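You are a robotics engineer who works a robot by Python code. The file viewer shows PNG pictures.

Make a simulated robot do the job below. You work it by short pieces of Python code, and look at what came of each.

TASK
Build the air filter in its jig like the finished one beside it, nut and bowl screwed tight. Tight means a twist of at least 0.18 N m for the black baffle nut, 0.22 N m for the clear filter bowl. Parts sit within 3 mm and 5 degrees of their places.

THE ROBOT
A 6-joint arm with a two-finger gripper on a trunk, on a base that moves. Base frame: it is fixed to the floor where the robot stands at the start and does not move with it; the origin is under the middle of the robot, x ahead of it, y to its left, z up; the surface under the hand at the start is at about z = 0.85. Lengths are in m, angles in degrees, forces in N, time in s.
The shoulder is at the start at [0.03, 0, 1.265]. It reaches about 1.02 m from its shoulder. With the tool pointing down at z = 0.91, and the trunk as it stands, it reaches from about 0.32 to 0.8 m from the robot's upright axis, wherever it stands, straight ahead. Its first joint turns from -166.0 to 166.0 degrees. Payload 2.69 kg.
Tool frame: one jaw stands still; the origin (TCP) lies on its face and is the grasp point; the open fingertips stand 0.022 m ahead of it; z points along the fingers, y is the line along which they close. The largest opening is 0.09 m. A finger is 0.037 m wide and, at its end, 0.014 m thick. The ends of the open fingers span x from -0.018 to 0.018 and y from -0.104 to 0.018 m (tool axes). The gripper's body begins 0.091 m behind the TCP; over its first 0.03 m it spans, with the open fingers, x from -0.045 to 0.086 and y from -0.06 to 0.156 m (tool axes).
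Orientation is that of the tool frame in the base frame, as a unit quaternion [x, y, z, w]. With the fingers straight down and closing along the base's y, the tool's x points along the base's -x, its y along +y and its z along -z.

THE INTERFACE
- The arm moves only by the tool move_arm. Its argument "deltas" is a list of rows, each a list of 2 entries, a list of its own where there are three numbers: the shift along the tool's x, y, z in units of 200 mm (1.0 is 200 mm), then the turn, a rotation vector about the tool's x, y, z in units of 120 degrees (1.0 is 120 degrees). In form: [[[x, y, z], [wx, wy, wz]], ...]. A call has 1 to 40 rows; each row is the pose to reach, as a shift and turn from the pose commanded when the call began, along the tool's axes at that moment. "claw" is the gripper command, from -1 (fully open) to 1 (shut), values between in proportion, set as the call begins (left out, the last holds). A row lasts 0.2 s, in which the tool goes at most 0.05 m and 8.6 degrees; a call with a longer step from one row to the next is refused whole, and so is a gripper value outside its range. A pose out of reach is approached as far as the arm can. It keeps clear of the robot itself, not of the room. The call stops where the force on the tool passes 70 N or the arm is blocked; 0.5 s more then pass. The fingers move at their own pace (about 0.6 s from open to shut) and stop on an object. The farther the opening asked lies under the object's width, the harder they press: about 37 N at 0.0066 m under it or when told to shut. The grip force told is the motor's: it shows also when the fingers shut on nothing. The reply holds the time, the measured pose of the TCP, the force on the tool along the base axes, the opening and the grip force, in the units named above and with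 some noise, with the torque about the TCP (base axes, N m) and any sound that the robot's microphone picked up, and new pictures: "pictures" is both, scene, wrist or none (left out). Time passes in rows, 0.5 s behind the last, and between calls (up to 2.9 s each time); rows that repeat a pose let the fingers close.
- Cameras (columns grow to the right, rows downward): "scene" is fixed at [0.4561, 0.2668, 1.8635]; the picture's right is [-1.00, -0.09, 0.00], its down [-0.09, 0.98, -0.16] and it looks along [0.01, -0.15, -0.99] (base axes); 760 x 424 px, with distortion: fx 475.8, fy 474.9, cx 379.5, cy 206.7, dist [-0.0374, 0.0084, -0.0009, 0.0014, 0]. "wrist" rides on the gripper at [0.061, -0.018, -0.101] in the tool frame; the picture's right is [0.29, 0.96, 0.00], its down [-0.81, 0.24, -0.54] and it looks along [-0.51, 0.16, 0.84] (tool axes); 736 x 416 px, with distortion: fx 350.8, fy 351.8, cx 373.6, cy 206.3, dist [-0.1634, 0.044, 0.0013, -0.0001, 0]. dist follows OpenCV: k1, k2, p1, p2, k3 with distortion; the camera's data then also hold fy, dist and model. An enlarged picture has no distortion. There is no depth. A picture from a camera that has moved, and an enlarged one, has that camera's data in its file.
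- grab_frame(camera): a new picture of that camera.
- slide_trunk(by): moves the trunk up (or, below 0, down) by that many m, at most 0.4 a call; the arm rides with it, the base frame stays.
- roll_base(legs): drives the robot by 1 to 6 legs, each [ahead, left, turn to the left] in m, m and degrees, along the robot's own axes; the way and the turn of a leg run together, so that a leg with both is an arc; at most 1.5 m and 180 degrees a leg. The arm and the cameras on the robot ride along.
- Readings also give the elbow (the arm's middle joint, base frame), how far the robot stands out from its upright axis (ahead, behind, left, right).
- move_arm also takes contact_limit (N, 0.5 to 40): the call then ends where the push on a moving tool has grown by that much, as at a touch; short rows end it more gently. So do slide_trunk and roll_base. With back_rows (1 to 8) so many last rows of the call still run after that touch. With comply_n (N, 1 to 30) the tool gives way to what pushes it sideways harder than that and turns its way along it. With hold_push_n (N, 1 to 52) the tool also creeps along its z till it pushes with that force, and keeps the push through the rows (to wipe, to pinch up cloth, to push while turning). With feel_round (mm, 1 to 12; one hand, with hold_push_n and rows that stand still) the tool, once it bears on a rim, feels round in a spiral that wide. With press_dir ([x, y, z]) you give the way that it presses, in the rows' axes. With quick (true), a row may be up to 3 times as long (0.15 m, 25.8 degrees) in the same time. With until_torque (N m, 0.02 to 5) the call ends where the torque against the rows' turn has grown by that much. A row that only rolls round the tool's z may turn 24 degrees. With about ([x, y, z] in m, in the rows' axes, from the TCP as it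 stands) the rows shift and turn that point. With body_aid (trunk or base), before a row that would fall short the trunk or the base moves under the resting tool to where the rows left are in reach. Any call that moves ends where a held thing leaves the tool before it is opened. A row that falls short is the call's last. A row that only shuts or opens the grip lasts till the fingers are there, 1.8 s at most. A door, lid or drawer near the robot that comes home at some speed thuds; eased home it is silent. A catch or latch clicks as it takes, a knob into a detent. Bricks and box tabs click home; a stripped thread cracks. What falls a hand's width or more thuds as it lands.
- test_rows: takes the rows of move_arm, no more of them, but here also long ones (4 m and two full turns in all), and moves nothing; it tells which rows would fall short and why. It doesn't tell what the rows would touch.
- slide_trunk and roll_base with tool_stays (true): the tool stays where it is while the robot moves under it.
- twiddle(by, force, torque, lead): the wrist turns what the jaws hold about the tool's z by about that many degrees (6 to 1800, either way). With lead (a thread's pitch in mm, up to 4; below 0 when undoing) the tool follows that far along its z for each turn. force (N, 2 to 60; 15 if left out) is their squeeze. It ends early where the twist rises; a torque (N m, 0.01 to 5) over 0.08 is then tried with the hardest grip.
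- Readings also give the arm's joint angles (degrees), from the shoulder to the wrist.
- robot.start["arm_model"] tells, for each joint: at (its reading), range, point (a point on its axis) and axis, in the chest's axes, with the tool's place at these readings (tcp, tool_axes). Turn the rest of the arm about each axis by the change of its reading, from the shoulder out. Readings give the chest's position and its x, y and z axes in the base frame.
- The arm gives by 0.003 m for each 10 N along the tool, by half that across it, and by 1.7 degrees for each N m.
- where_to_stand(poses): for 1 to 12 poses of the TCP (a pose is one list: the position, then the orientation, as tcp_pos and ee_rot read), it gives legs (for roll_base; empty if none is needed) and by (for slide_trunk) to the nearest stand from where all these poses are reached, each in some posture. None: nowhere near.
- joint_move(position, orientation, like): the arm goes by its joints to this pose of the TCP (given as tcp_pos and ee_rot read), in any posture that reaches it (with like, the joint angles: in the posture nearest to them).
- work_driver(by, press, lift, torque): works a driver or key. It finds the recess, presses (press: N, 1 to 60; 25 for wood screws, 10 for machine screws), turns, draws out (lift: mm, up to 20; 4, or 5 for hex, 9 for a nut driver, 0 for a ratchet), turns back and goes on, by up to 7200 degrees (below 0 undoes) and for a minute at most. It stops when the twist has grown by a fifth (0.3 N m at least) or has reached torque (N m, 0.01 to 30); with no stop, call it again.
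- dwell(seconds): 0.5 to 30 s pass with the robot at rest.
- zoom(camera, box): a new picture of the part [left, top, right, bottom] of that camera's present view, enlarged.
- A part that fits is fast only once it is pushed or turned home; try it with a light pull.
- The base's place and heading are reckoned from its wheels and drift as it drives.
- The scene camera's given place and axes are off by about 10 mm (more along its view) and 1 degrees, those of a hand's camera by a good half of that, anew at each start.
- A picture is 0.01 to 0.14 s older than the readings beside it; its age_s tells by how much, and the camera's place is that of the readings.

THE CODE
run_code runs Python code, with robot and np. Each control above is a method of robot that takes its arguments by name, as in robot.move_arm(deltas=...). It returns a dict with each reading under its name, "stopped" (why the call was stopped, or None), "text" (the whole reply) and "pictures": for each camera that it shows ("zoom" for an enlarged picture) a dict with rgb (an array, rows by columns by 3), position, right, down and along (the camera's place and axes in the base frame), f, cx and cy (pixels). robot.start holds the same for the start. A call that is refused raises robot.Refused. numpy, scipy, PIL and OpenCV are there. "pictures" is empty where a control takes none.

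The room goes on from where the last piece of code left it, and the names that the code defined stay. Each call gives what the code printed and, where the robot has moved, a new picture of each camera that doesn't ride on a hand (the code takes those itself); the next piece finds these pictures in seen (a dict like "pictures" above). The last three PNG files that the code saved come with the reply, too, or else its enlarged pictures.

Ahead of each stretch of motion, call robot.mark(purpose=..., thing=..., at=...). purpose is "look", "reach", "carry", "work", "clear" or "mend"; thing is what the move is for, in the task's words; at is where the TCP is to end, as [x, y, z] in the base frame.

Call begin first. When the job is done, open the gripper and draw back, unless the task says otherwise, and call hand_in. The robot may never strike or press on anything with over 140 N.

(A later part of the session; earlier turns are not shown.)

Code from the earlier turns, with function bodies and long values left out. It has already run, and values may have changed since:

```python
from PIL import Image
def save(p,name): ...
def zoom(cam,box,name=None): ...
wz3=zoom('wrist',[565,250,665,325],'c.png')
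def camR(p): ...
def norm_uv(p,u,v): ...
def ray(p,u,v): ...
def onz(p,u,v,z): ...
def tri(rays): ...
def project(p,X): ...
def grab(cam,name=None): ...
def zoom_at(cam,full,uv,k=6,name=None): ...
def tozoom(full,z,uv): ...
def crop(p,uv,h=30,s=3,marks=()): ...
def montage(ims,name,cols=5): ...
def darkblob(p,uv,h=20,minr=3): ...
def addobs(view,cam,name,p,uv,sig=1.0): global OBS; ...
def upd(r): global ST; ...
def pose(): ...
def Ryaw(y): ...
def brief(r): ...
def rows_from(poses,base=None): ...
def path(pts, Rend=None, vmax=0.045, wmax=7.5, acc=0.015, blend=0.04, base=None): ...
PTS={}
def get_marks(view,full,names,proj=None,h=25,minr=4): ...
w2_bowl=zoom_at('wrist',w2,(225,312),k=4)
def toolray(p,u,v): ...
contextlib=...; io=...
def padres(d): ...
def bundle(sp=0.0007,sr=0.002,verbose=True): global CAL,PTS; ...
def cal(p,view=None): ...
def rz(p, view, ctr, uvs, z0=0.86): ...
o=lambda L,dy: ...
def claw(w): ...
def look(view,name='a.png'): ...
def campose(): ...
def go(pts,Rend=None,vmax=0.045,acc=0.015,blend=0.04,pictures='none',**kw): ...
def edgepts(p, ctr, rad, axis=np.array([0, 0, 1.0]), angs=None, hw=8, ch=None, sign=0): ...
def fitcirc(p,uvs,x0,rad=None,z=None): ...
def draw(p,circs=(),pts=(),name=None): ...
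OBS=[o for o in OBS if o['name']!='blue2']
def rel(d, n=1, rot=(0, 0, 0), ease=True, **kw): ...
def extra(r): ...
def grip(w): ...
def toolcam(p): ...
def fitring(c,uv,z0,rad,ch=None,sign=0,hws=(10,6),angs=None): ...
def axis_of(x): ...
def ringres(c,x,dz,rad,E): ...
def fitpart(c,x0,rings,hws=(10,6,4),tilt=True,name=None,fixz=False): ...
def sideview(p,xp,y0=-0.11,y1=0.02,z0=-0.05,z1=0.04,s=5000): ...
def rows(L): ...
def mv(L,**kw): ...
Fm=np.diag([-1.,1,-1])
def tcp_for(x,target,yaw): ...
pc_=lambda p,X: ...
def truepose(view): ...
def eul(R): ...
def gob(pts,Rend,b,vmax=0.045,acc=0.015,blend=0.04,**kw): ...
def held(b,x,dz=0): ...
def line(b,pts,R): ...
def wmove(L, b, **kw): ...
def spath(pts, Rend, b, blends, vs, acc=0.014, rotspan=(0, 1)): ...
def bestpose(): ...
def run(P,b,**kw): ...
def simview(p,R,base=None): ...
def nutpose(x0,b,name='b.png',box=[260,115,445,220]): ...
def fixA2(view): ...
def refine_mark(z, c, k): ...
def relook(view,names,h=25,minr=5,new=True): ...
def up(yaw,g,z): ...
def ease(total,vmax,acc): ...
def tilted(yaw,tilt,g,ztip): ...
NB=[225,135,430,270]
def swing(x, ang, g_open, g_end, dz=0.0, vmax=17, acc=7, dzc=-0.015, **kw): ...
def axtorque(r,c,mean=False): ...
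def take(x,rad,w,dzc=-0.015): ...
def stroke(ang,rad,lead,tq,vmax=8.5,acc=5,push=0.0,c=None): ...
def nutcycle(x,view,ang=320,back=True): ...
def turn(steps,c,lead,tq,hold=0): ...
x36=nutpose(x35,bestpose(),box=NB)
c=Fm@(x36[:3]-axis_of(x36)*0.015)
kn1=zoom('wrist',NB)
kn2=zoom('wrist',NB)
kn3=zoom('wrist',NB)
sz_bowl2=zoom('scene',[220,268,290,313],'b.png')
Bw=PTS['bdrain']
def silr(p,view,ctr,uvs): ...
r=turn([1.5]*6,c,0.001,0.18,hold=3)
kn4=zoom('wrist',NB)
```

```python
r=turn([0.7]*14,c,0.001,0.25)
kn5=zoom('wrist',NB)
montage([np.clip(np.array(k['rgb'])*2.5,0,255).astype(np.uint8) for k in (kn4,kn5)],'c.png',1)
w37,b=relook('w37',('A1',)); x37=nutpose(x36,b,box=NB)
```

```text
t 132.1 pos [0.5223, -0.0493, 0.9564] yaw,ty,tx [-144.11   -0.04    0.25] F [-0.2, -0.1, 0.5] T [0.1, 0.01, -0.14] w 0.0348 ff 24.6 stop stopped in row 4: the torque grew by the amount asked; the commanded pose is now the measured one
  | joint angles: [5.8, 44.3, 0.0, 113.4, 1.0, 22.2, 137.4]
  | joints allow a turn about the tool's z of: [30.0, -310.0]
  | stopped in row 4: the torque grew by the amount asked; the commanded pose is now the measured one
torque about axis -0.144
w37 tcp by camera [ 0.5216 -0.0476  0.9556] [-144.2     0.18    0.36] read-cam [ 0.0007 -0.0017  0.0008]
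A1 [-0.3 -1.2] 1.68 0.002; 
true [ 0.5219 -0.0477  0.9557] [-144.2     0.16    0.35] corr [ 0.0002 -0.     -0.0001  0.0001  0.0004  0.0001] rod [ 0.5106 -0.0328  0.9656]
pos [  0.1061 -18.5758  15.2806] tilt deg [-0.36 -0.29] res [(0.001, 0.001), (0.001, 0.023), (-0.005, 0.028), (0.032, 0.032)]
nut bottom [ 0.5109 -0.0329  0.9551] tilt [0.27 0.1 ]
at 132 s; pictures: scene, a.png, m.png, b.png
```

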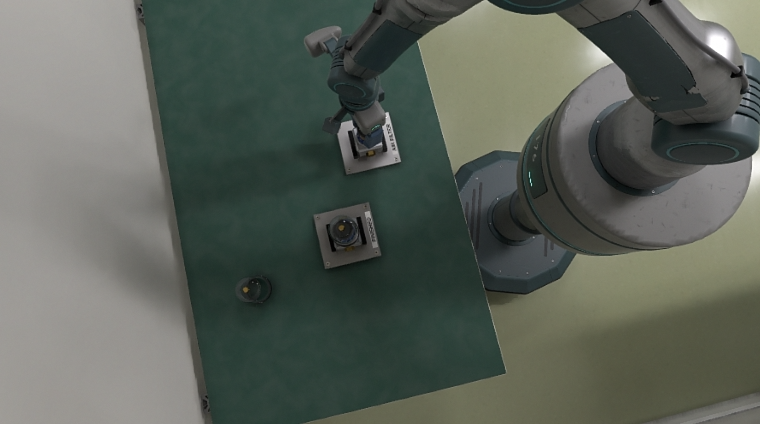

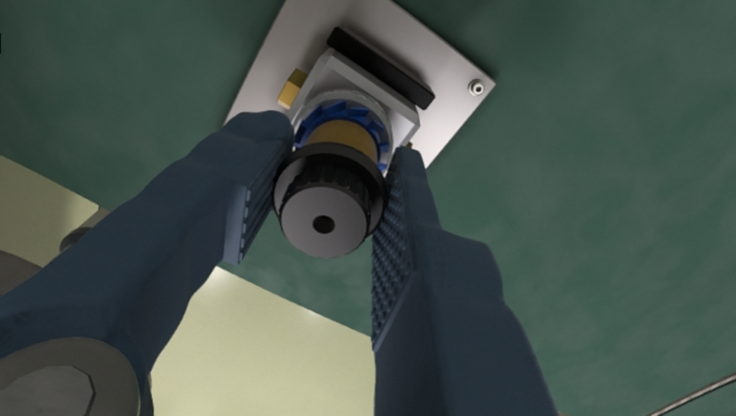

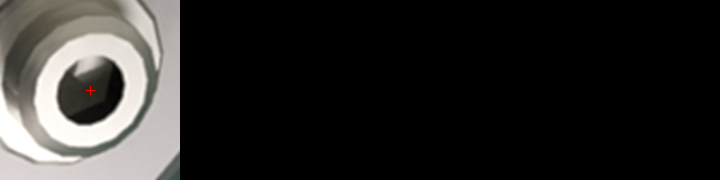

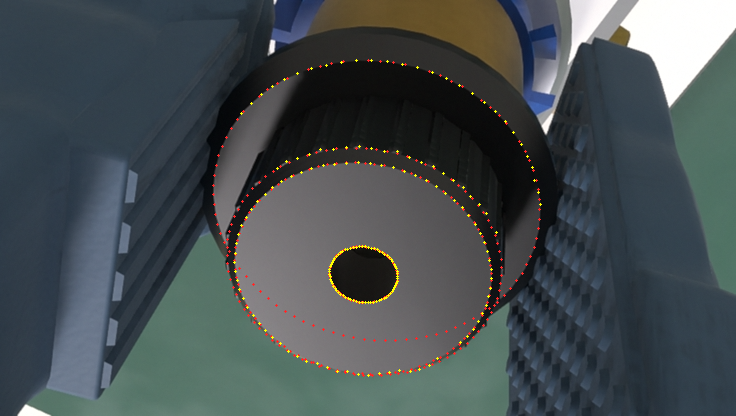

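```python
r=turn([0.8,0.8,0.7,0.5,0.3,0.2],c,0.001,0.6)
```

```text
t 133.8 pos [0.5212, -0.0489, 0.9565] yaw,ty,tx [-146.03    0.13    0.44] F [-0.5, 0.1, 0.0] T [-0.08, -0.02, 0.43] w 0.0348 ff 24.9 stop None
  | joint angles: [5.9, 44.3, 0.0, 113.3, 1.1, 22.4, 139.2]
  | joints allow a turn about the tool's z of: [30.0, -310.0]
torque about axis 0.423
at 134 s; pictures: scene
```

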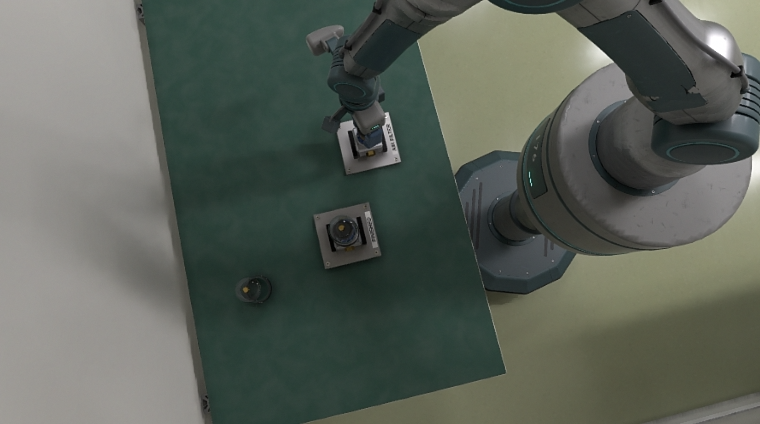

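```python
Bw=PTS['bdrain'].copy(); Rg=Ryaw(15); pH=np.r_[Bw[:2],0.975]+Rg.apply([0,0.030,0])
b=bestpose(); p=b[0]
robot.mark(purpose='clear',thing='black baffle nut',at=[float(p[0]),float(p[1]),1.03])
r=grip(0.047); extra(r)
b=bestpose(); p=b[0]
sh=b[1].apply([0,0.004,0]); P0=[(p+sh*0.9+[0,0,0.001],b[1])]
P=P0+spath([p+sh+[0,0,0.10],[pH[0],pH[1],1.055],pH],Rg,P0[-1],[0.04,0.05],[0.03,0.03,0.02],rotspan=(0.17,0.95))
print(len(P)); print(np.array([np.r_[q,eul(R_)[0]] for q,R_ in P]))
t=robot.test_rows(deltas=rows_from(P+[(pH-[0,0,0.085],Rg)],b))['text']; print(t)
```

```text
t 134.4 pos [0.522, -0.0498, 0.9554] yaw,ty,tx [-147.12   -0.2     0.54] F [-0.5, -0.6, 0.0] T [0.02, -0.06, -0.03] w 0.0468 ff 0.1 stop None
  | mean force: [-0.26, 0.39, 0.0]
  | joint angles: [6.0, 44.2, 0.0, 113.7, 1.4, 21.7, 139.8]
  | joints allow a turn about the tool's z of: [30.0, -310.0]
27
[[   0.523    -0.052     0.956  -147.15  ]
 [   0.523    -0.0521    0.9633 -147.15  ]
 [   0.5231   -0.0521    0.9814 -147.15  ]
 [   0.5231   -0.0522    1.0076 -147.15  ]
 [   0.524    -0.0504    1.0312 -147.15  ]
 [   0.5297   -0.0384    1.0493 -142.51  ]
 [   0.5391   -0.0185    1.055  -134.52  ]
 [   0.5499    0.0047    1.055  -126.52  ]
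 [   0.5611    0.0287    1.055  -118.53  ]
 [   0.5723    0.0527    1.055  -110.53  ]
 [   0.5835    0.0768    1.055  -102.54  ]
 [   0.5947    0.1008    1.055   -94.54  ]
 [   0.606     0.1248    1.055   -86.54  ]
 [   0.6172    0.1488    1.055   -78.55  ]
 [   0.6284    0.1728    1.055   -70.55  ]
 [   0.6396    0.1969    1.055   -62.56  ]
 [   0.6508    0.2209    1.055   -54.56  ]
 [   0.662     0.2449    1.055   -46.57  ]
 [   0.6733    0.2689    1.055   -38.57  ]
 [   0.6836    0.2911    1.055   -30.58  ]
 [   0.6911    0.3072    1.0533  -22.58  ]
 [   0.698     0.3219    1.0465  -14.58  ]
 [   0.7028    0.3323    1.0333   -6.59  ]
 [   0.705     0.3368    1.0164    1.41  ]
 [   0.7053    0.3375    0.9988    9.4   ]
 [   0.7053    0.3375    0.9822   15.    ]
 [   0.7053    0.3375    0.975    15.    ]]
every row is in reach
at 134 s; pictures: scene
```

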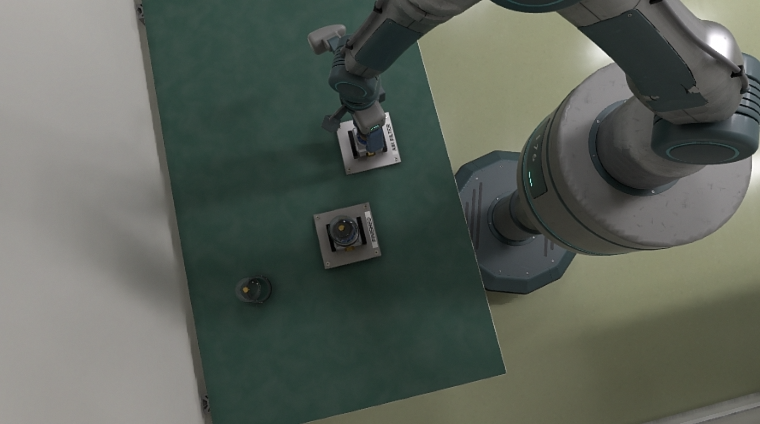

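```python
robot.mark(purpose='reach',thing='clear filter bowl',at=[float(pH[0]),float(pH[1]-0.003),0.893])
r=run(P,b,claw=claw(0.072))
w38=look('w38'); print({k:pc_(w38,PTS[k]).round() for k in PTS if k[0] in 'AF'})
w38_b=zoom_at('wrist',w38,pc_(w38,Bw-[0,0,0.035]),k=2.1); Image.fromarray(np.clip(np.array(w38_b['rgb'])*1.7,0,255).astype(np.uint8)).save('b.png'); print(pc_(w38_b,Bw))
s_nut=zoom('scene',[337,112,397,152],'c.png'); print(project(cal(s_nut,'s0'),np.r_[PTS['rod'][:2],PTS['fnut'][2]]))
```

```text
27 rows t 140.9 pos [0.706, 0.3373, 0.9751] yaw,ty,tx [14.71  0.18 -0.37] F [0.9, -0.3, 0.2] T [0.0, 0.02, -0.03] w 0.0718 ff 0.1 stop None
  | joint angles: [-26.7, 72.6, 0.0, 43.7, -0.3, 63.8, 12.0]
  | joints allow a turn about the tool's z of: [160.0, -180.0]
w38 tcp by camera [0.7052 0.339  0.975 ] [14.87  0.11 -0.46] read-cam [ 0.0008 -0.0017  0.0001]
{'A1': array([-630851., -771533.]), 'A4': array([ -57861., -105219.]), 'F1': array([  -8., -574.]), 'F3': array([  1128., -13032.]), 'F2': array([-14347., -54412.]), 'A3': array([-7.3305e+10, -1.9812e+11]), 'A2': array([7.4602e+09, 1.2677e+10]), 'F4': array([ 355., -270.])}
[364.0368 283.123 ]
[371.0485 146.7898]
at 141 s; pictures: scene, a.png, b.png, c.png
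```

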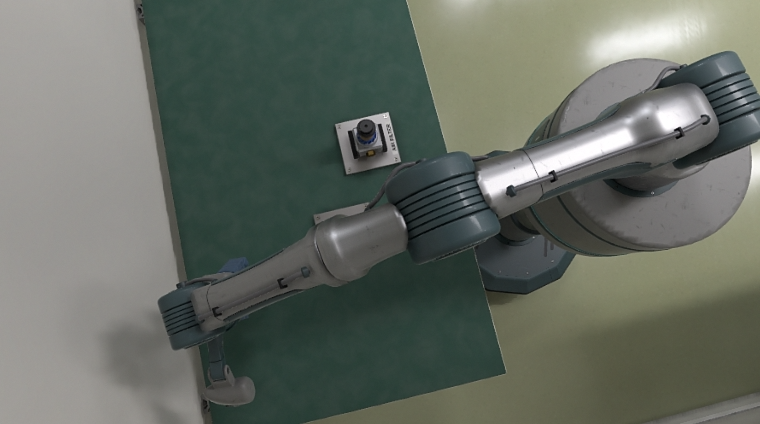

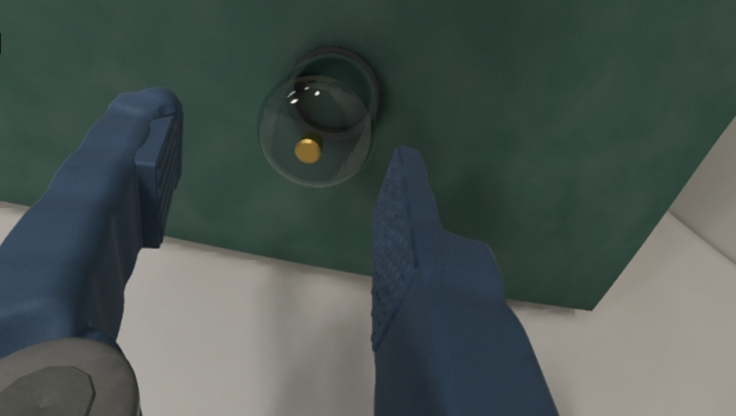

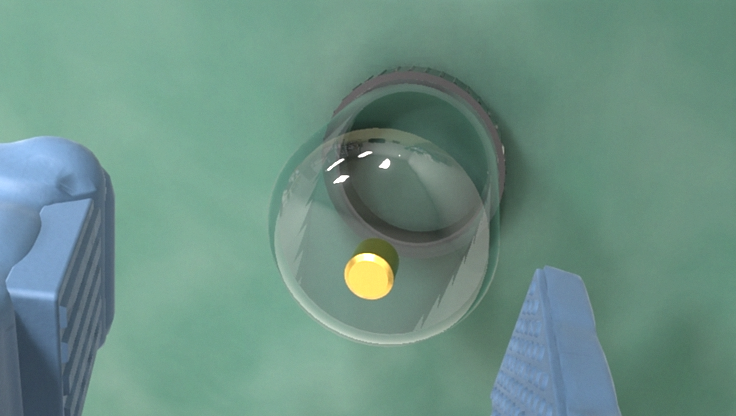

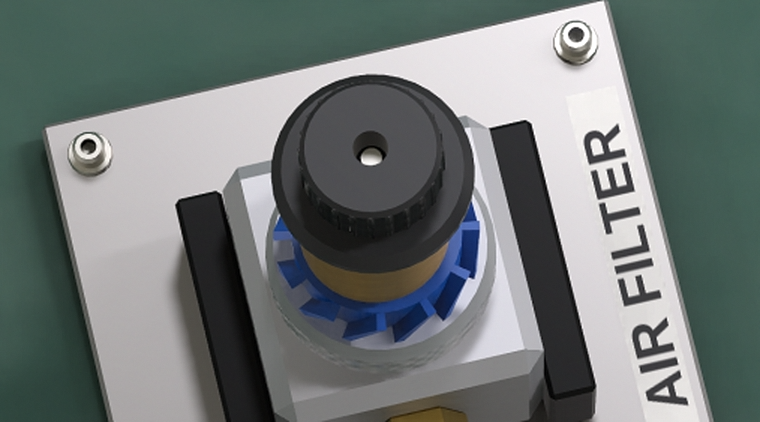

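```python
zd38=zoom_at('wrist',w38,(308,150)); zr38=zoom_at('wrist',w38,(333,92),k=4)
c=cal(zd38); x=onz(cal(w38_b),368,277,Bw[2])
e=edgepts(c,x-[0,0,0.001],0.0048,ch=[1,0,-1],sign=-1,hw=14,angs=np.r_[-75:105:5]); xx,res=fitcirc(c,e,x,0.0048,z=Bw[2]-0.001); print(xx,res)
BC=np.r_[xx[:2],Bw[2]]
br=lambda im:np.clip(np.array(im)*1.7,0,255).astype(np.uint8)
montage([draw(c,[(BC,0.0037)],e),br(zr38['rgb']),br(draw(cal(zr38),[(np.r_[BC[:2],0.8493],0.0295),(np.r_[BC[:2],0.8613],0.0295),(np.r_[BC[:2],0.8613],0.0235),(np.r_[BC[:2],0.8493],0.0235)]))],'a.png',1)
print(silr(w38_b,'w38',BC,[(500,215),(497,180),(290,168),(320,133),(499,250)]))
```

```text
[0.7117 0.3088 0.005 ] 0.006260278404938979
[(np.float64(54.4), np.float64(0.9078)), (np.float64(52.8), np.float64(0.872)), (np.float64(50.3), np.float64(0.9385)), (np.float64(52.6), np.float64(0.9101)), (np.float64(53.8), np.float64(0.9328))]
at 141 s; pictures: a.png
```

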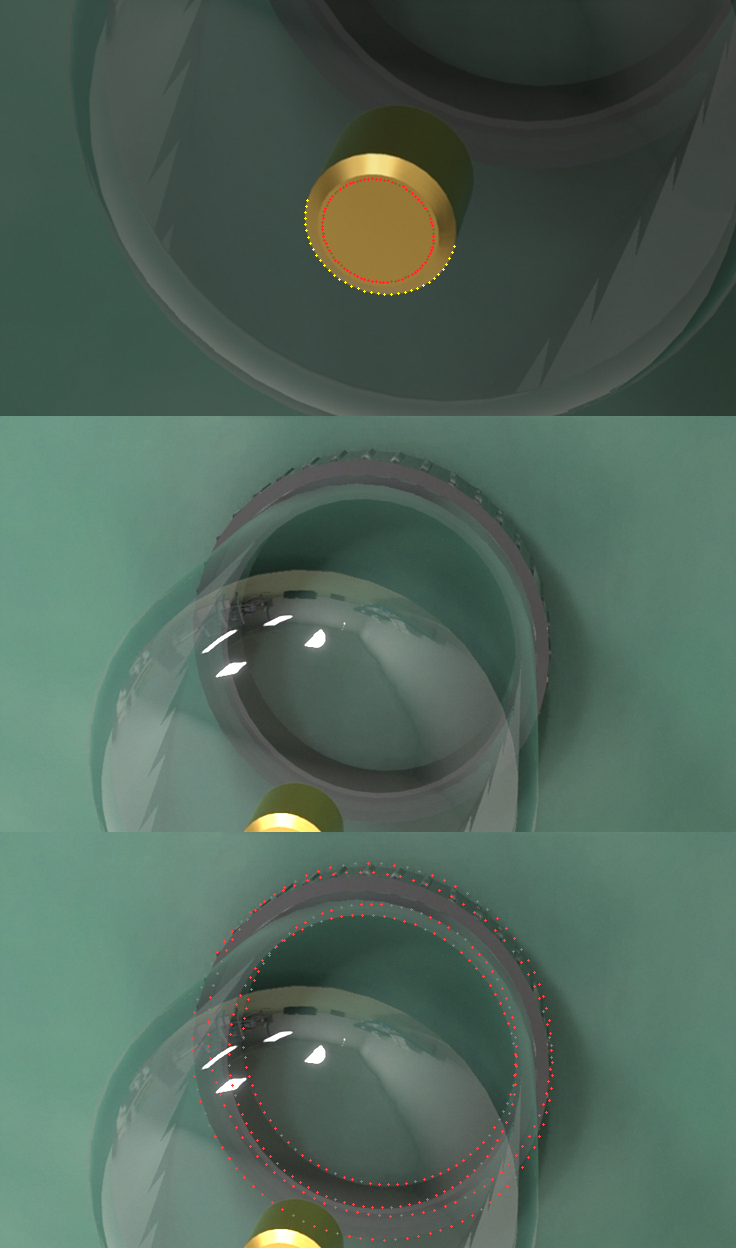

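```python
b=campose(); Rg=Ryaw(15); pG=np.r_[BC[:2],0.893]+Rg.apply([0,0.0278,0]); print(b[1].inv().apply(BC-b[0]),pG-b[0])
yd=Rg.apply([0,1,0])
P=[(pG+yd*g+[0,0,h],Rg) for g,h in ((0.003,0.076),(0.003,0.062),(0.003,0.044),(0.003,0.026),(0.0025,0.012),(0.0012,0.004),(0,0))]
r=run(P,b)
w39=look('w39'); z39=zoom('wrist',[130,80,520,350]); Image.fromarray(br(z39['rgb'])).save('b.png')
c=toolcam(z39); x0=np.r_[0,-0.0278,Bw[2]-0.893]
Image.fromarray(br(draw(c,[(x0,0.004),(x0-[0,0,0.0995],0.029),(x0-[0,0,0.0875],0.029),(x0-[0,0,0.0995],0.024),(x0-[0,0,0.02],0.0265)]))).save('c.png')
```

```text
[ 0.0014 -0.0307  0.0264] [-0.0007 -0.0034 -0.082 ]
7 rows t 142.6 pos [0.7041, 0.3344, 0.8927] yaw,ty,tx [14.7  0.  -0. ] F [0.3, 0.5, -0.1] T [-0.03, -0.01, -0.01] w 0.0718 ff 0.0 stop None
  | joint angles: [-26.4, 80.3, 0.0, 41.0, 0.0, 58.4, 11.6]
  | joints allow a turn about the tool's z of: [160.0, -180.0]
w39 tcp by camera [0.7046 0.3342 0.8931] [14.86 -0.13  0.05] read-cam [-0.0005  0.0002 -0.0004]
at 143 s; pictures: scene, a.png, b.png, c.png
```

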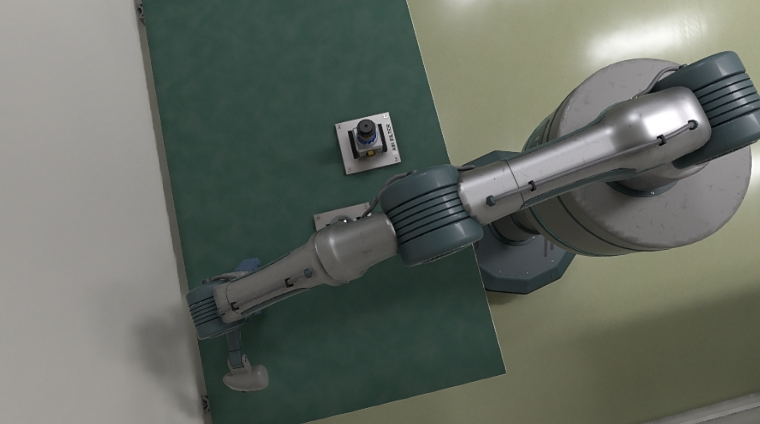

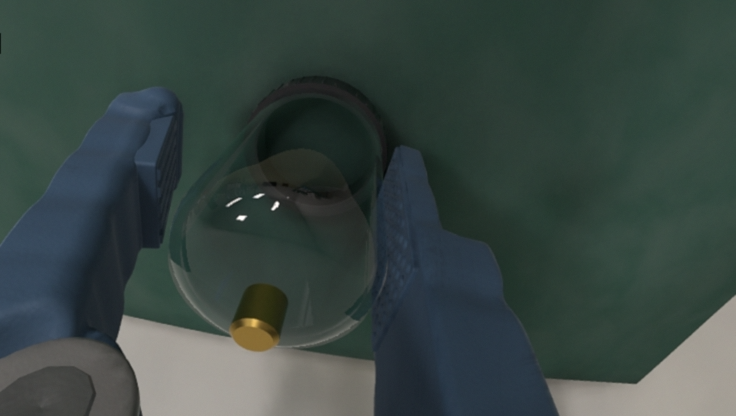

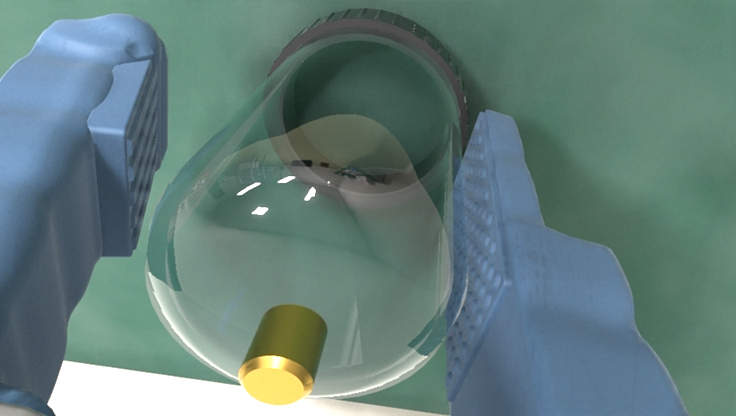

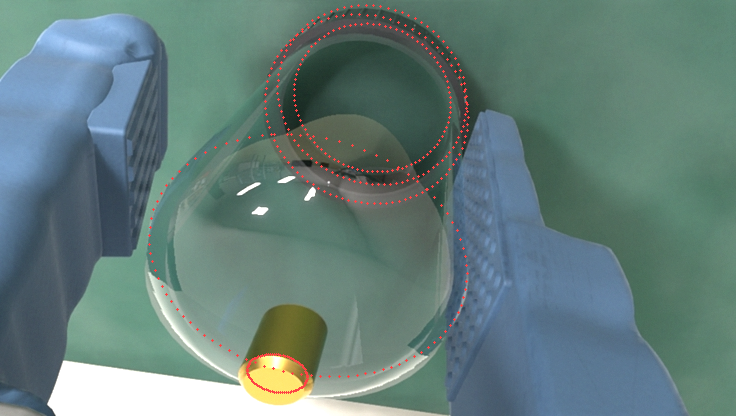

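```python
DB=[195,285,335,364]; RB=[215,65,445,215]
zd39=zoom('wrist',DB); zr39=zoom('wrist',RB)
cd=toolcam(zd39); cr=toolcam(zr39)
u=project(cd,onz(toolcam(z39),274,386,0.0558)); xd=onz(cd,*u,0.0558); print(xd)
DR=[dict(dz=0,r=0.004,ch=[1,0,-1],sign=-1,angs=np.r_[-45:46:4]),dict(dz=-0.001,r=0.005,ch=[1,0,-1],sign=-1,angs=np.r_[70:100:3,275:300:3]),dict(dz=0,r=0.004,angs=np.r_[70:290:4]),dict(dz=-0.001,r=0.005,angs=np.r_[110:250:4],sign=-1)]
xd39=fitpart(cd,xd,DR,hws=(8,5,4),tilt=False,name='a.png')
xd38=fitpart(toolcam(zd38),Fm@b[1].inv().apply(BC-b[0]),[dict(dz=0,r=0.004),dict(dz=-0.001,r=0.005,ch=[1,0,0],sign=-1)],hws=(5,4),tilt=False)
x0=xd39[:3]
montage([np.clip(np.array(zr39['rgb'])*2.5,0,255).astype(np.uint8),br(draw(cr,[(x0-[0,0,0.0995],0.029),(x0-[0,0,0.0875],0.029),(x0-[0,0,0.0995],0.024),(x0-[0,0,0.0875],0.024)]))],'b.png',1)
```

```text
[ 0.0028 -0.0279  0.0558]
pos [  0.7209 -27.7332  57.3933] tilt deg [0. 0.] res [(-0.015, 0.015), (0.01, 0.01), (-0.012, 0.013), (0.014, 0.014)]
pos [ -1.9187 -30.5805 -25.3164] tilt deg [0. 0.] res [(-0.015, 0.016), (0.003, 0.016)]
at 143 s; pictures: a.png, b.png
```

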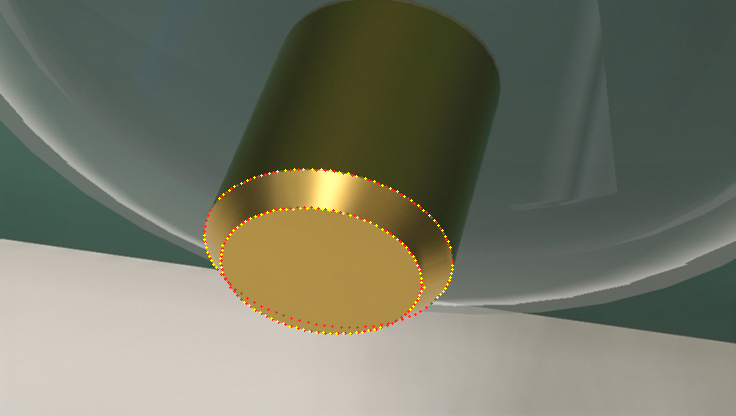

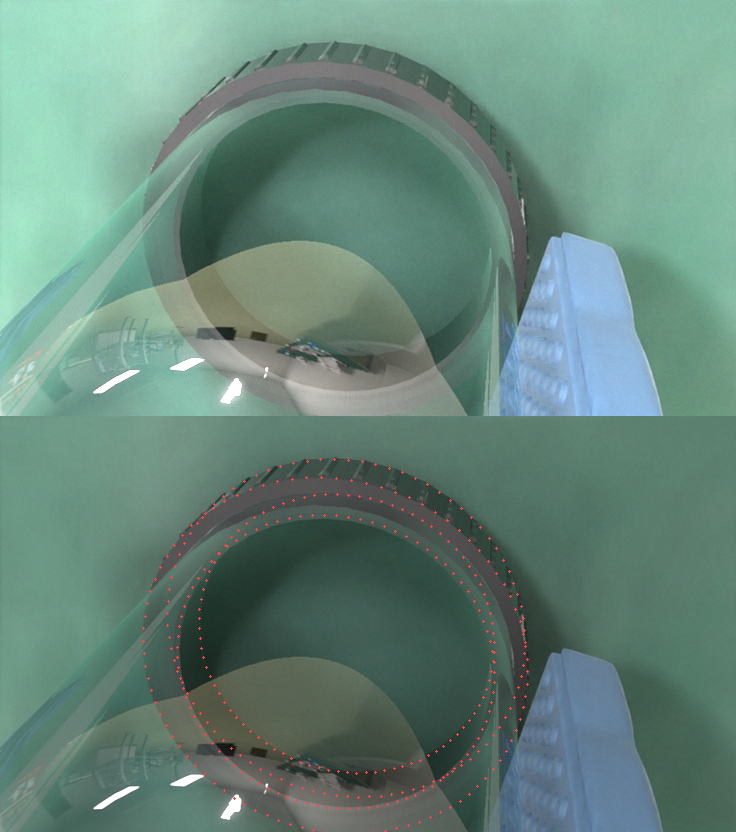

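```python
tl=Fm@bestpose()[1].inv().apply([0,0,1]); xb39=np.r_[xd39[:3],tl[:2]/tl[2]]; print(np.degrees(xb39[3:]))
RG=[dict(dz=-0.0875,r=0.0237,sign=1,angs=np.r_[125:250:3]),dict(dz=-0.0875,r=0.029,ch=[1,-1,0.3],sign=-1,angs=np.r_[110:250:3]),dict(dz=-0.0875,r=0.0243,sign=1,angs=np.r_[255:310:3,15:65:3])]
for g in RG:
    a=axis_of(xb39); e=edgepts(cr,xb39[:3]+a*g['dz'],g['r'],a,angs=g['angs'],hw=4,ch=g.get('ch'),sign=g['sign']); rs=ringres(cr,xb39,g['dz'],g['r'],e); print(np.median(rs),rs[::3].round(2)); g['r']+=np.median(rs)/1000
def bowlpose(x0,b=None,name='b.png',hw0=14):
    zd=zoom('wrist',DB); zr=zoom('wrist',RB); cd=toolcam(zd); cr=toolcam(zr); x=np.array(x0,float)
    f=np.array(zd['rgb']).astype(float); m=(f[...,0]>1.15*f[...,1])&(f[...,0]>1.8*f[...,2])&(f[...,0]>50)
    with contextlib.redirect_stdout(io.StringIO()):
        for it in range(3):
            x=fitpart(cd,x,DR,hws=(hw0,8,4) if it==0 else (4,),tilt=False)
            xr=fitpart(cr,x,RG,hws=(8,5,3) if it==0 else (3,),tilt=False,fixz=True)
            d=x[:3]-(xr[:3]-0.0875*axis_of(xr)); x[3:]=d[:2]/d[2]
    x=fitpart(cd,x,DR,hws=(4,),tilt=False); a=axis_of(x)
    montage([draw(cd,[(x[:3]+a*g['dz'],g['r'],a) for g in DR[:2]]),br(draw(cr,[(x[:3]+a*g['dz'],g['r'],a) for g in RG[:2]]))],name,1)
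    if b is not None: h=held(b,x,-0.0995); print('bowl bottom',h[0],'tilt',np.degrees(h[1][:2]).round(2))
    return x
r=mv([((-0.0007,-0.0005,0),(0,0,0))],claw=claw(0.052))
x40=bowlpose(np.r_[0,-0.0265,xd39[2],0,0],bestpose(),hw0=25)
```

```text
[0.0682 0.0083]
-0.32748286181143 [-0.3  -0.3  -0.33 -0.36 -0.32 -0.36 -0.35 -0.35 -0.31 -0.3  -0.23 -0.23 -0.2  -0.17]
-0.16050183728735096 [-0.11  0.15 -0.15 -0.11 -0.11 -0.18 -0.14 -0.24 -0.2  -0.2  -0.16  0.03 -0.19  0.09  0.1   0.2 ]
-0.5632944169674213 [ 0.41 -0.53 -0.51 -0.54 -0.53 -0.56 -0.59 -0.62]
t 143.7 pos [0.7054, 0.3349, 0.893] yaw,ty,tx [15.06  0.14  0.21] F [-0.3, 0.1, 0.1] T [0.03, -0.01, 0.0] w 0.058 ff 36.0 stop None
  | joint angles: [-26.3, 80.6, 0.0, 40.2, 0.2, 59.0, 11.1]
  | joints allow a turn about the tool's z of: [160.0, -180.0]
pos [ -0.4211 -26.0438  57.4104] tilt deg [0.07 0.71] res [(-0.001, 0.001), (0.001, 0.001), (-0.011, 0.012), (0.013, 0.013)]
bowl bottom [0.7122 0.3085 0.8505] tilt [-0.01  0.46]
at 144 s; pictures: scene, b.png
```

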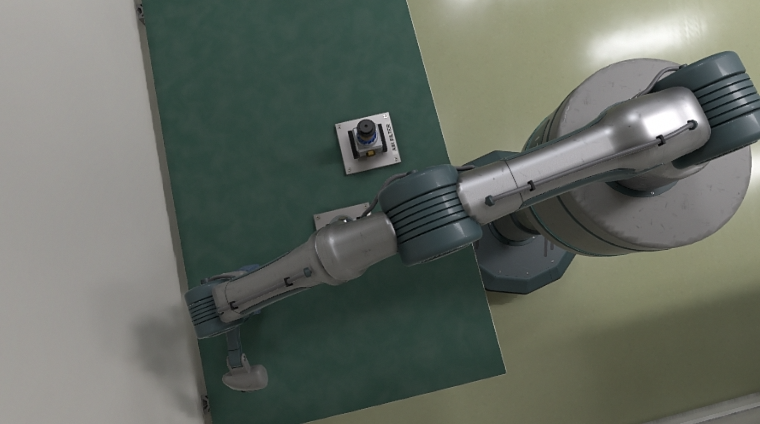

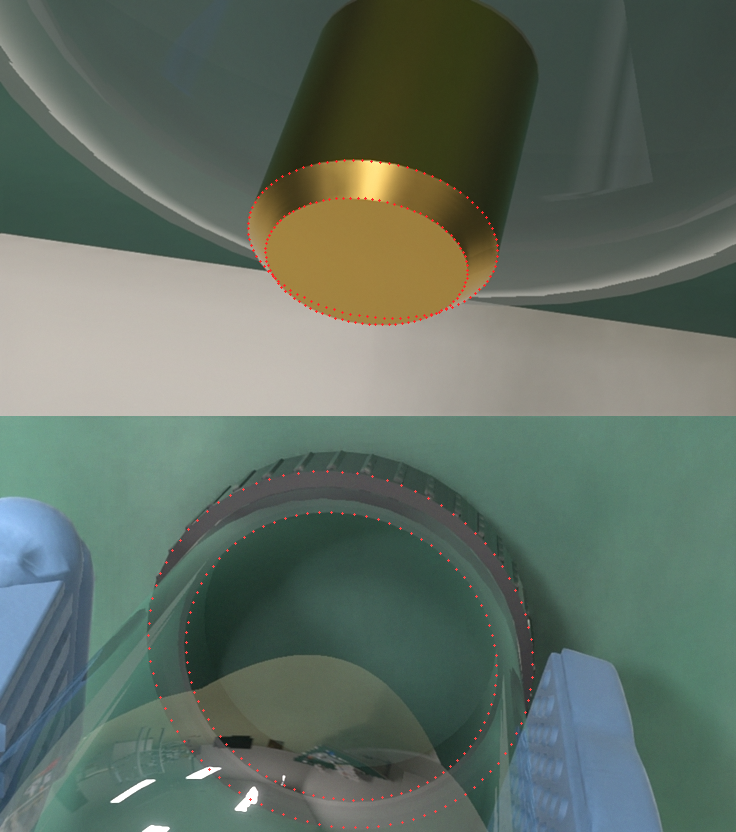

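```python
AX=PTS['rod'][:2].copy(); b=bestpose(); p=b[0]
pT,RT=tcp_for(x40,np.r_[AX,0.975+0.0995],156)
robot.mark(purpose='carry',thing='clear filter bowl',at=[float(pT[0]),float(pT[1]),0.948])
P=spath([[p[0]-0.005,p[1]-0.005,1.068],[pT[0],pT[1],1.068],pT],RT,b,[0.09,0.035],[0.035,0.035,0.016],rotspan=(0.12,0.92))
print(np.array([np.r_[q,eul(R_)[0]] for q,R_ in P]))
t=robot.test_rows(deltas=rows_from(P,b))['text']; print(t)
if t.startswith('every'):
    r=run(P,b)
    w41=look('w41'); print({k:pc_(w41,PTS[k]).round() for k in PTS if k[0] in 'AF'})
    x41=bowlpose(x40,bestpose())
```

```text
[[  0.7055   0.3346   0.901   15.07  ]
 [  0.7049   0.334    0.9219  15.07  ]
 [  0.704    0.3331   0.9539  16.91  ]
 [  0.7029   0.3319   0.9872  24.57  ]
 [  0.6992   0.3255   1.0196  32.23  ]
 [  0.6903   0.3091   1.0469  39.88  ]
 [  0.6767   0.2835   1.0629  47.54  ]
 [  0.6615   0.2544   1.0679  55.2   ]
 [  0.6461   0.2248   1.068   62.86  ]
 [  0.6306   0.1952   1.068   70.52  ]
 [  0.6152   0.1656   1.068   78.18  ]
 [  0.5998   0.136    1.068   85.84  ]
 [  0.5844   0.1064   1.068   93.5   ]
 [  0.569    0.0768   1.068  101.16  ]
 [  0.5536   0.0472   1.068  108.82  ]
 [  0.5382   0.0176   1.068  116.48  ]
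 [  0.5235  -0.0105   1.068  124.14  ]
 [  0.514   -0.0288   1.0679 131.8   ]
 [  0.5072  -0.0419   1.0648 139.46  ]
 [  0.5018  -0.0522   1.0552 147.12  ]
 [  0.4996  -0.0566   1.0409 154.78  ]
 [  0.4993  -0.057    1.0257 156.    ]
 [  0.4993  -0.057    1.0174 156.    ]]
every row is in reach
23 rows t 149.5 pos [0.4993, -0.0572, 1.0161] yaw,ty,tx [155.99   0.37  -0.62] F [-0.2, 0.7, -0.1] T [-0.02, 0.01, 0.02] w 0.058 ff 35.5 stop None
  | joint angles: [6.6, 35.3, 0.0, 118.0, -1.4, 26.9, -161.4]
  | joints allow a turn about the tool's z of: [330.0, -10.0]
w41 tcp by camera [ 0.499  -0.0556  1.0165] [156.09   0.48  -0.54] read-cam [ 0.0003 -0.0016 -0.0004]
{'A1': array([374., -26.]), 'A4': array([241.,  48.]), 'F1': array([67., -5.]), 'F3': array([ 85., 177.]), 'F2': array([164., 124.]), 'A3': array([317., 171.]), 'A2': array([435., 117.]), 'F4': array([-23.,  66.])}
pos [ -0.4369 -26.0496  57.381 ] tilt deg [0.06 0.7 ] res [(-0.0, 0.0), (-0.01, 0.011), (-0.011, 0.012), (0.014, 0.015)]
bowl bottom [ 0.5104 -0.0321  0.9738] tilt [ 0.09 -0.04]
at 149 s; pictures: scene, a.png, b.png
```

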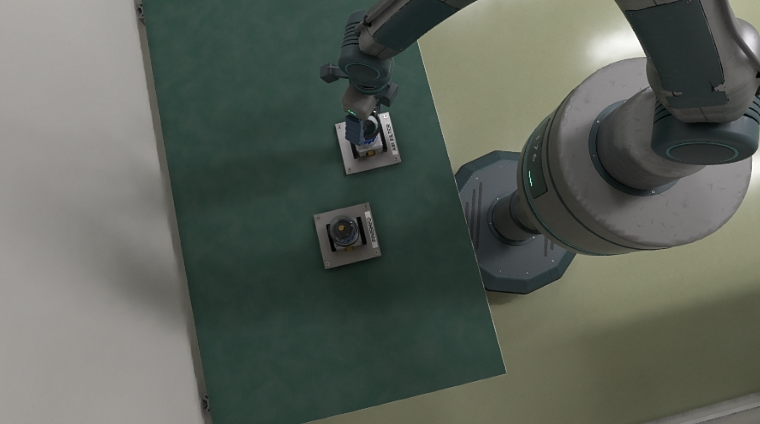

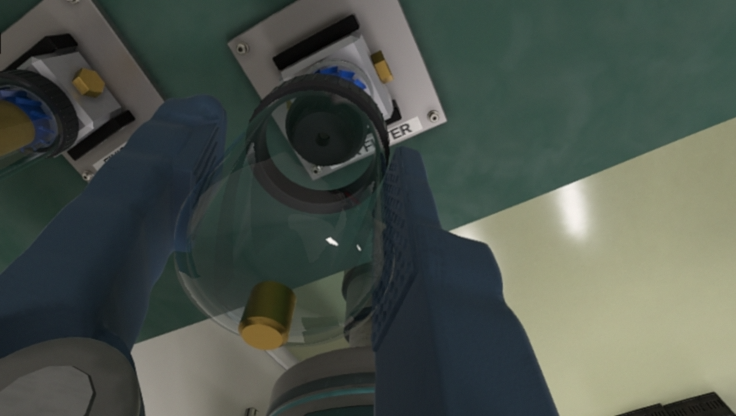

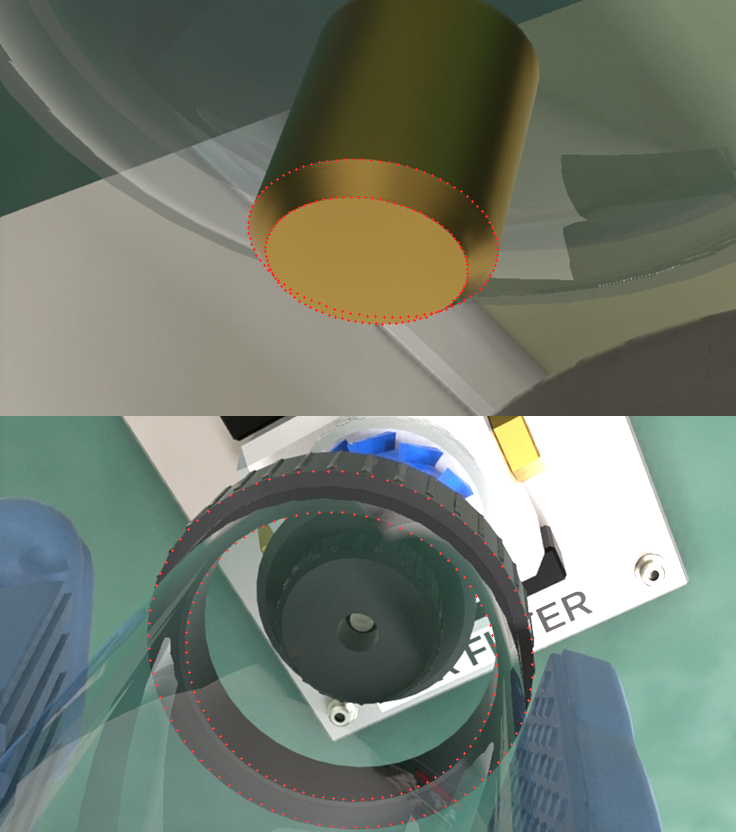

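```python
w41,b=relook('w41',('A2','A4','A3'),h=15,new=False); x41=bowlpose(x41,b); AX=PTS['rod'][:2].copy()
zr=zoom('wrist',RB); cr=toolcam(zr); a=axis_of(x41)
e=edgepts(cr,x41[:3]-a*0.0995,0.0237,a,angs=np.r_[-70:30:5],hw=6,sign=-1); print('bottom inner edge',ringres(cr,x41,-0.0995,0.0237,e).round(2))
e=edgepts(cr,x41[:3]-a*0.0995,0.029,a,angs=np.r_[130:230:5],hw=6,sign=1); print('bottom outer edge',ringres(cr,x41,-0.0995,0.029,e).round(2))
pT,RT=tcp_for(x41,np.r_[AX,0.9155+0.0995],156); print(pT-b[0])
if np.linalg.norm((pT-b[0])[:2])<0.0025:
    r=run([(pT+[0,0,h],RT) for h in (0.054,0.045,0.034,0.023,0.013,0.005,0)],b)
    w42,b=relook('w42',('A2','A4','F2','F3')); x42=bowlpose(x41,b)
```

```text
A2 [-1.6 -0.4] 1.67 0.002; A4 [ 0.1 -0. ] 1.68 0.001; A3 [ 0.1 -0.1] 1.67 0.003; 
true [ 0.4995 -0.0562  1.0166] [156.12   0.44  -0.58] corr [ 0.0005 -0.0003 -0.0004  0.0008  0.0009 -0.0001] rod [ 0.5106 -0.0327  0.9656]
pos [ -0.4329 -26.0099  57.3663] tilt deg [0.08 0.69] res [(-0.001, 0.001), (-0.001, 0.009), (-0.006, 0.011), (0.013, 0.014)]
bowl bottom [ 0.5107 -0.032   0.9741] tilt [ 0.09 -0.01]
bottom inner edge [0.   0.09 0.09 0.09 0.09 0.14 0.14 0.14 0.2  0.15 0.2  0.2  0.2  0.2  0.15 0.2  0.15 0.2  0.15 0.2 ]
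bottom outer edge [ 0.04 -0.04  0.12  0.    0.11 -0.    0.07  0.04  0.04  0.04 -0.    0.04 -0.   -0.    0.03 -0.   -0.   -0.   -0.03]
[-0.0002 -0.0007 -0.0587]
7 rows t 151.2 pos [0.4991, -0.0577, 0.958] yaw,ty,tx [156.1    0.01  -0.58] F [-0.2, -0.3, -0.3] T [-0.01, 0.03, -0.03] w 0.058 ff 35.7 stop None
  | joint angles: [6.9, 42.7, 0.0, 117.4, -1.5, 19.7, -161.5]
  | joints allow a turn about the tool's z of: [330.0, -10.0]
w42 tcp by camera [ 0.4996 -0.0574  0.9581] [156.13   0.11  -0.41] read-cam [-0.0005 -0.0003 -0.0001]
A2 [-0.2  0.1] 1.69 0.002; A4 [0.1 0.1] 1.69 0.003; F2 [3.9 1.3] 1.72 0.078; F3 [0. 0.] 1.63 0.005; 
true [ 0.4997 -0.0573  0.9585] [156.04   0.11  -0.55] corr [-0.0003  0.0002 -0.0004  0.0004  0.0012  0.0026] rod [ 0.5105 -0.0328  0.9655]
pos [ -0.7599 -26.0675  57.5388] tilt deg [0.32 1.17] res [(-0.001, 0.016), (0.0, 0.021), (-0.011, 0.016), (0.014, 0.028)]
bowl bottom [ 0.5123 -0.0325  0.9163] tilt [-0.66 -0.39]
at 151 s; pictures: scene, a.png, m.png, b.png
```

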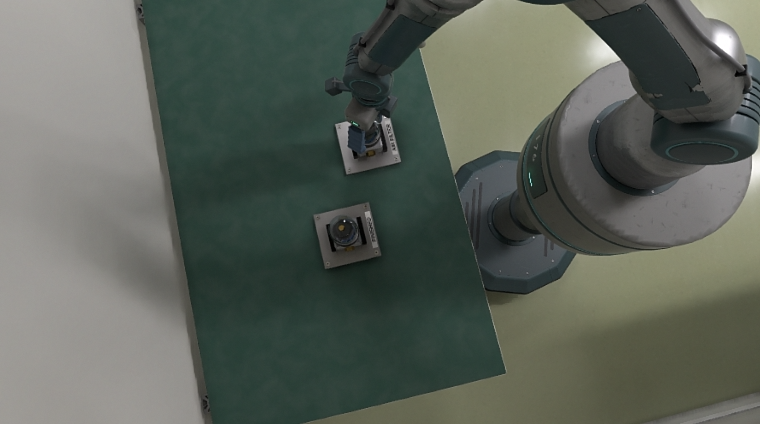

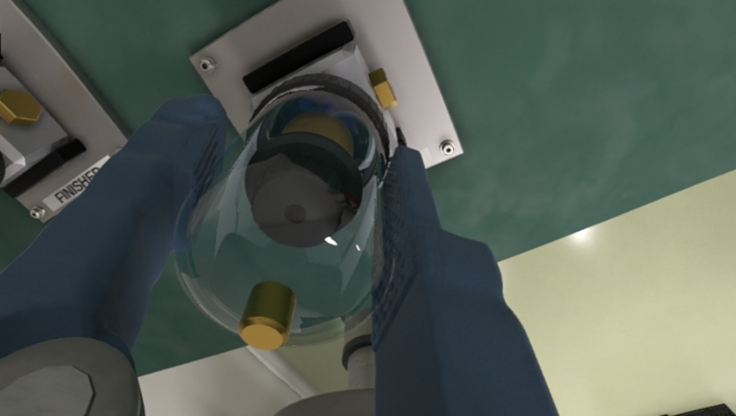

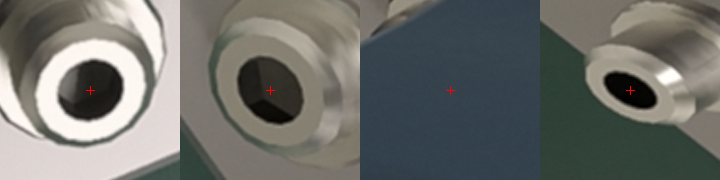

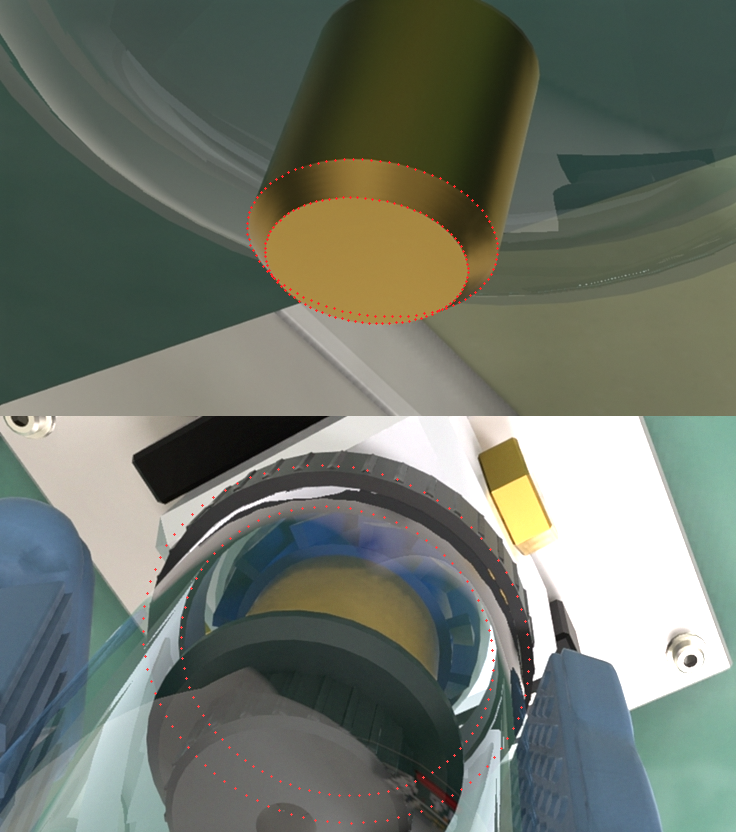

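```python
OBS=[o for o in OBS if not(o['view']=='w42' and o['name']=='F2')]
bundle(verbose=False); b=truepose('w42'); AX=PTS['rod'][:2].copy(); print(b[0],eul(b[1]),AX)
RG=[dict(dz=-0.0995,r=0.02902,sign=1,angs=np.r_[125:235:2])]
x42=bowlpose(x41,b); print(held(b,x41,-0.0995))
# cross-check: the nut's top, seen through the bowl
zn=zoom('wrist',[215,150,400,260]); c=cal(zn,'w42')
xn=fitpart(c,np.r_[AX,0.9716],[dict(dz=0,r=0.00332),dict(dz=0,r=0.0125,angs=np.r_[60:250:4])],hws=(6,4),tilt=False,fixz=True,name='c.png')
```

```text
[ 0.4994 -0.0576  0.9577] [156.08   0.13  -0.43] [ 0.5106 -0.0327]
pos [ -0.4626 -25.9964  57.3955] tilt deg [0.07 0.69] res [(-0.001, 0.013), (0.0, 0.007), (-0.009, 0.011), (0.013, 0.013)]
bowl bottom [ 0.5109 -0.0333  0.9154] tilt [-0.22 -0.18]
(array([ 0.5109, -0.0333,  0.9154]), array([-0.0039, -0.003 ,  1.    ]))
pos [510.8556 -32.7225 971.6   ] tilt deg [0. 0.] res [(0.034, 0.034), (-0.021, 0.049)]
at 151 s; pictures: b.png, c.png
```

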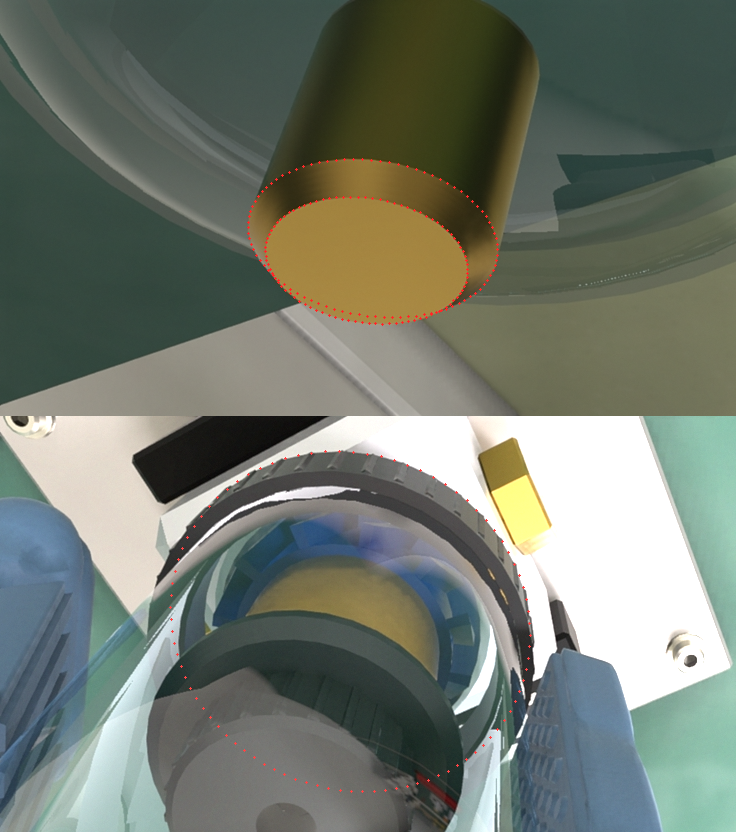

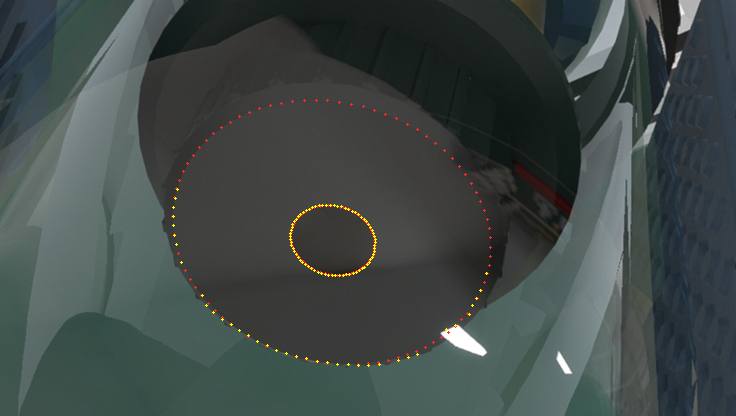

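```python
r=wmove([(-0.0002,0.0006,-h) for h in (0.002,0.004,0.0055,0.007,0.0085,0.010,0.0115,0.013,0.0145,0.016)],b,contact_limit=5)
w43,b=relook('w43',('A2','A4','F3')); x43=bowlpose(x42,b); print('finished bowl bottom',PTS['fdrain'][2]-0.0995)
```

```text
t 153.0 pos [0.5006, -0.0583, 0.9482] yaw,ty,tx [156.1    0.12  -0.56] F [0.5, 1.0, -3.0] T [-0.02, 0.05, 0.02] w 0.058 ff 35.4 stop stopped in row 7: the force on the tool changed by as much as was asked; the commanded pose now lies on the row's line, as far along as the tool got
  | joint angles: [6.8, 43.8, 0.0, 117.1, -1.6, 18.9, -161.3]
  | joints allow a turn about the tool's z of: [330.0, -10.0]
  | stopped in row 7: the force on the tool changed by as much as was asked; the commanded pose now lies on the row's line, as far along as the tool got
w43 tcp by camera [ 0.4994 -0.0568  0.9486] [156.04   0.13  -0.47] read-cam [ 0.0012 -0.0015 -0.0004]
A2 [-0.1 -0. ] 1.67 0.002; A4 [0.1 0. ] 1.69 0.001; F3 [0.1 0. ] 1.62 0.005; 
true [ 0.4994 -0.0568  0.9489] [156.08   0.14  -0.44] corr [ 0.      0.0002 -0.0003 -0.0003 -0.     -0.0009] rod [ 0.5106 -0.0327  0.9656]
pos [ -0.7013 -26.0282  57.2254] tilt deg [-0.11  0.54] res [(0.005, 0.005), (-0.007, 0.017), (-0.009, 0.01), (0.015, 0.015)]
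bowl bottom [ 0.5107 -0.0327  0.9064] tilt [ 0.02 -0.1 ]
finished bowl bottom 0.8998787809980356
at 153 s; pictures: scene, a.png, m.png, b.png
```

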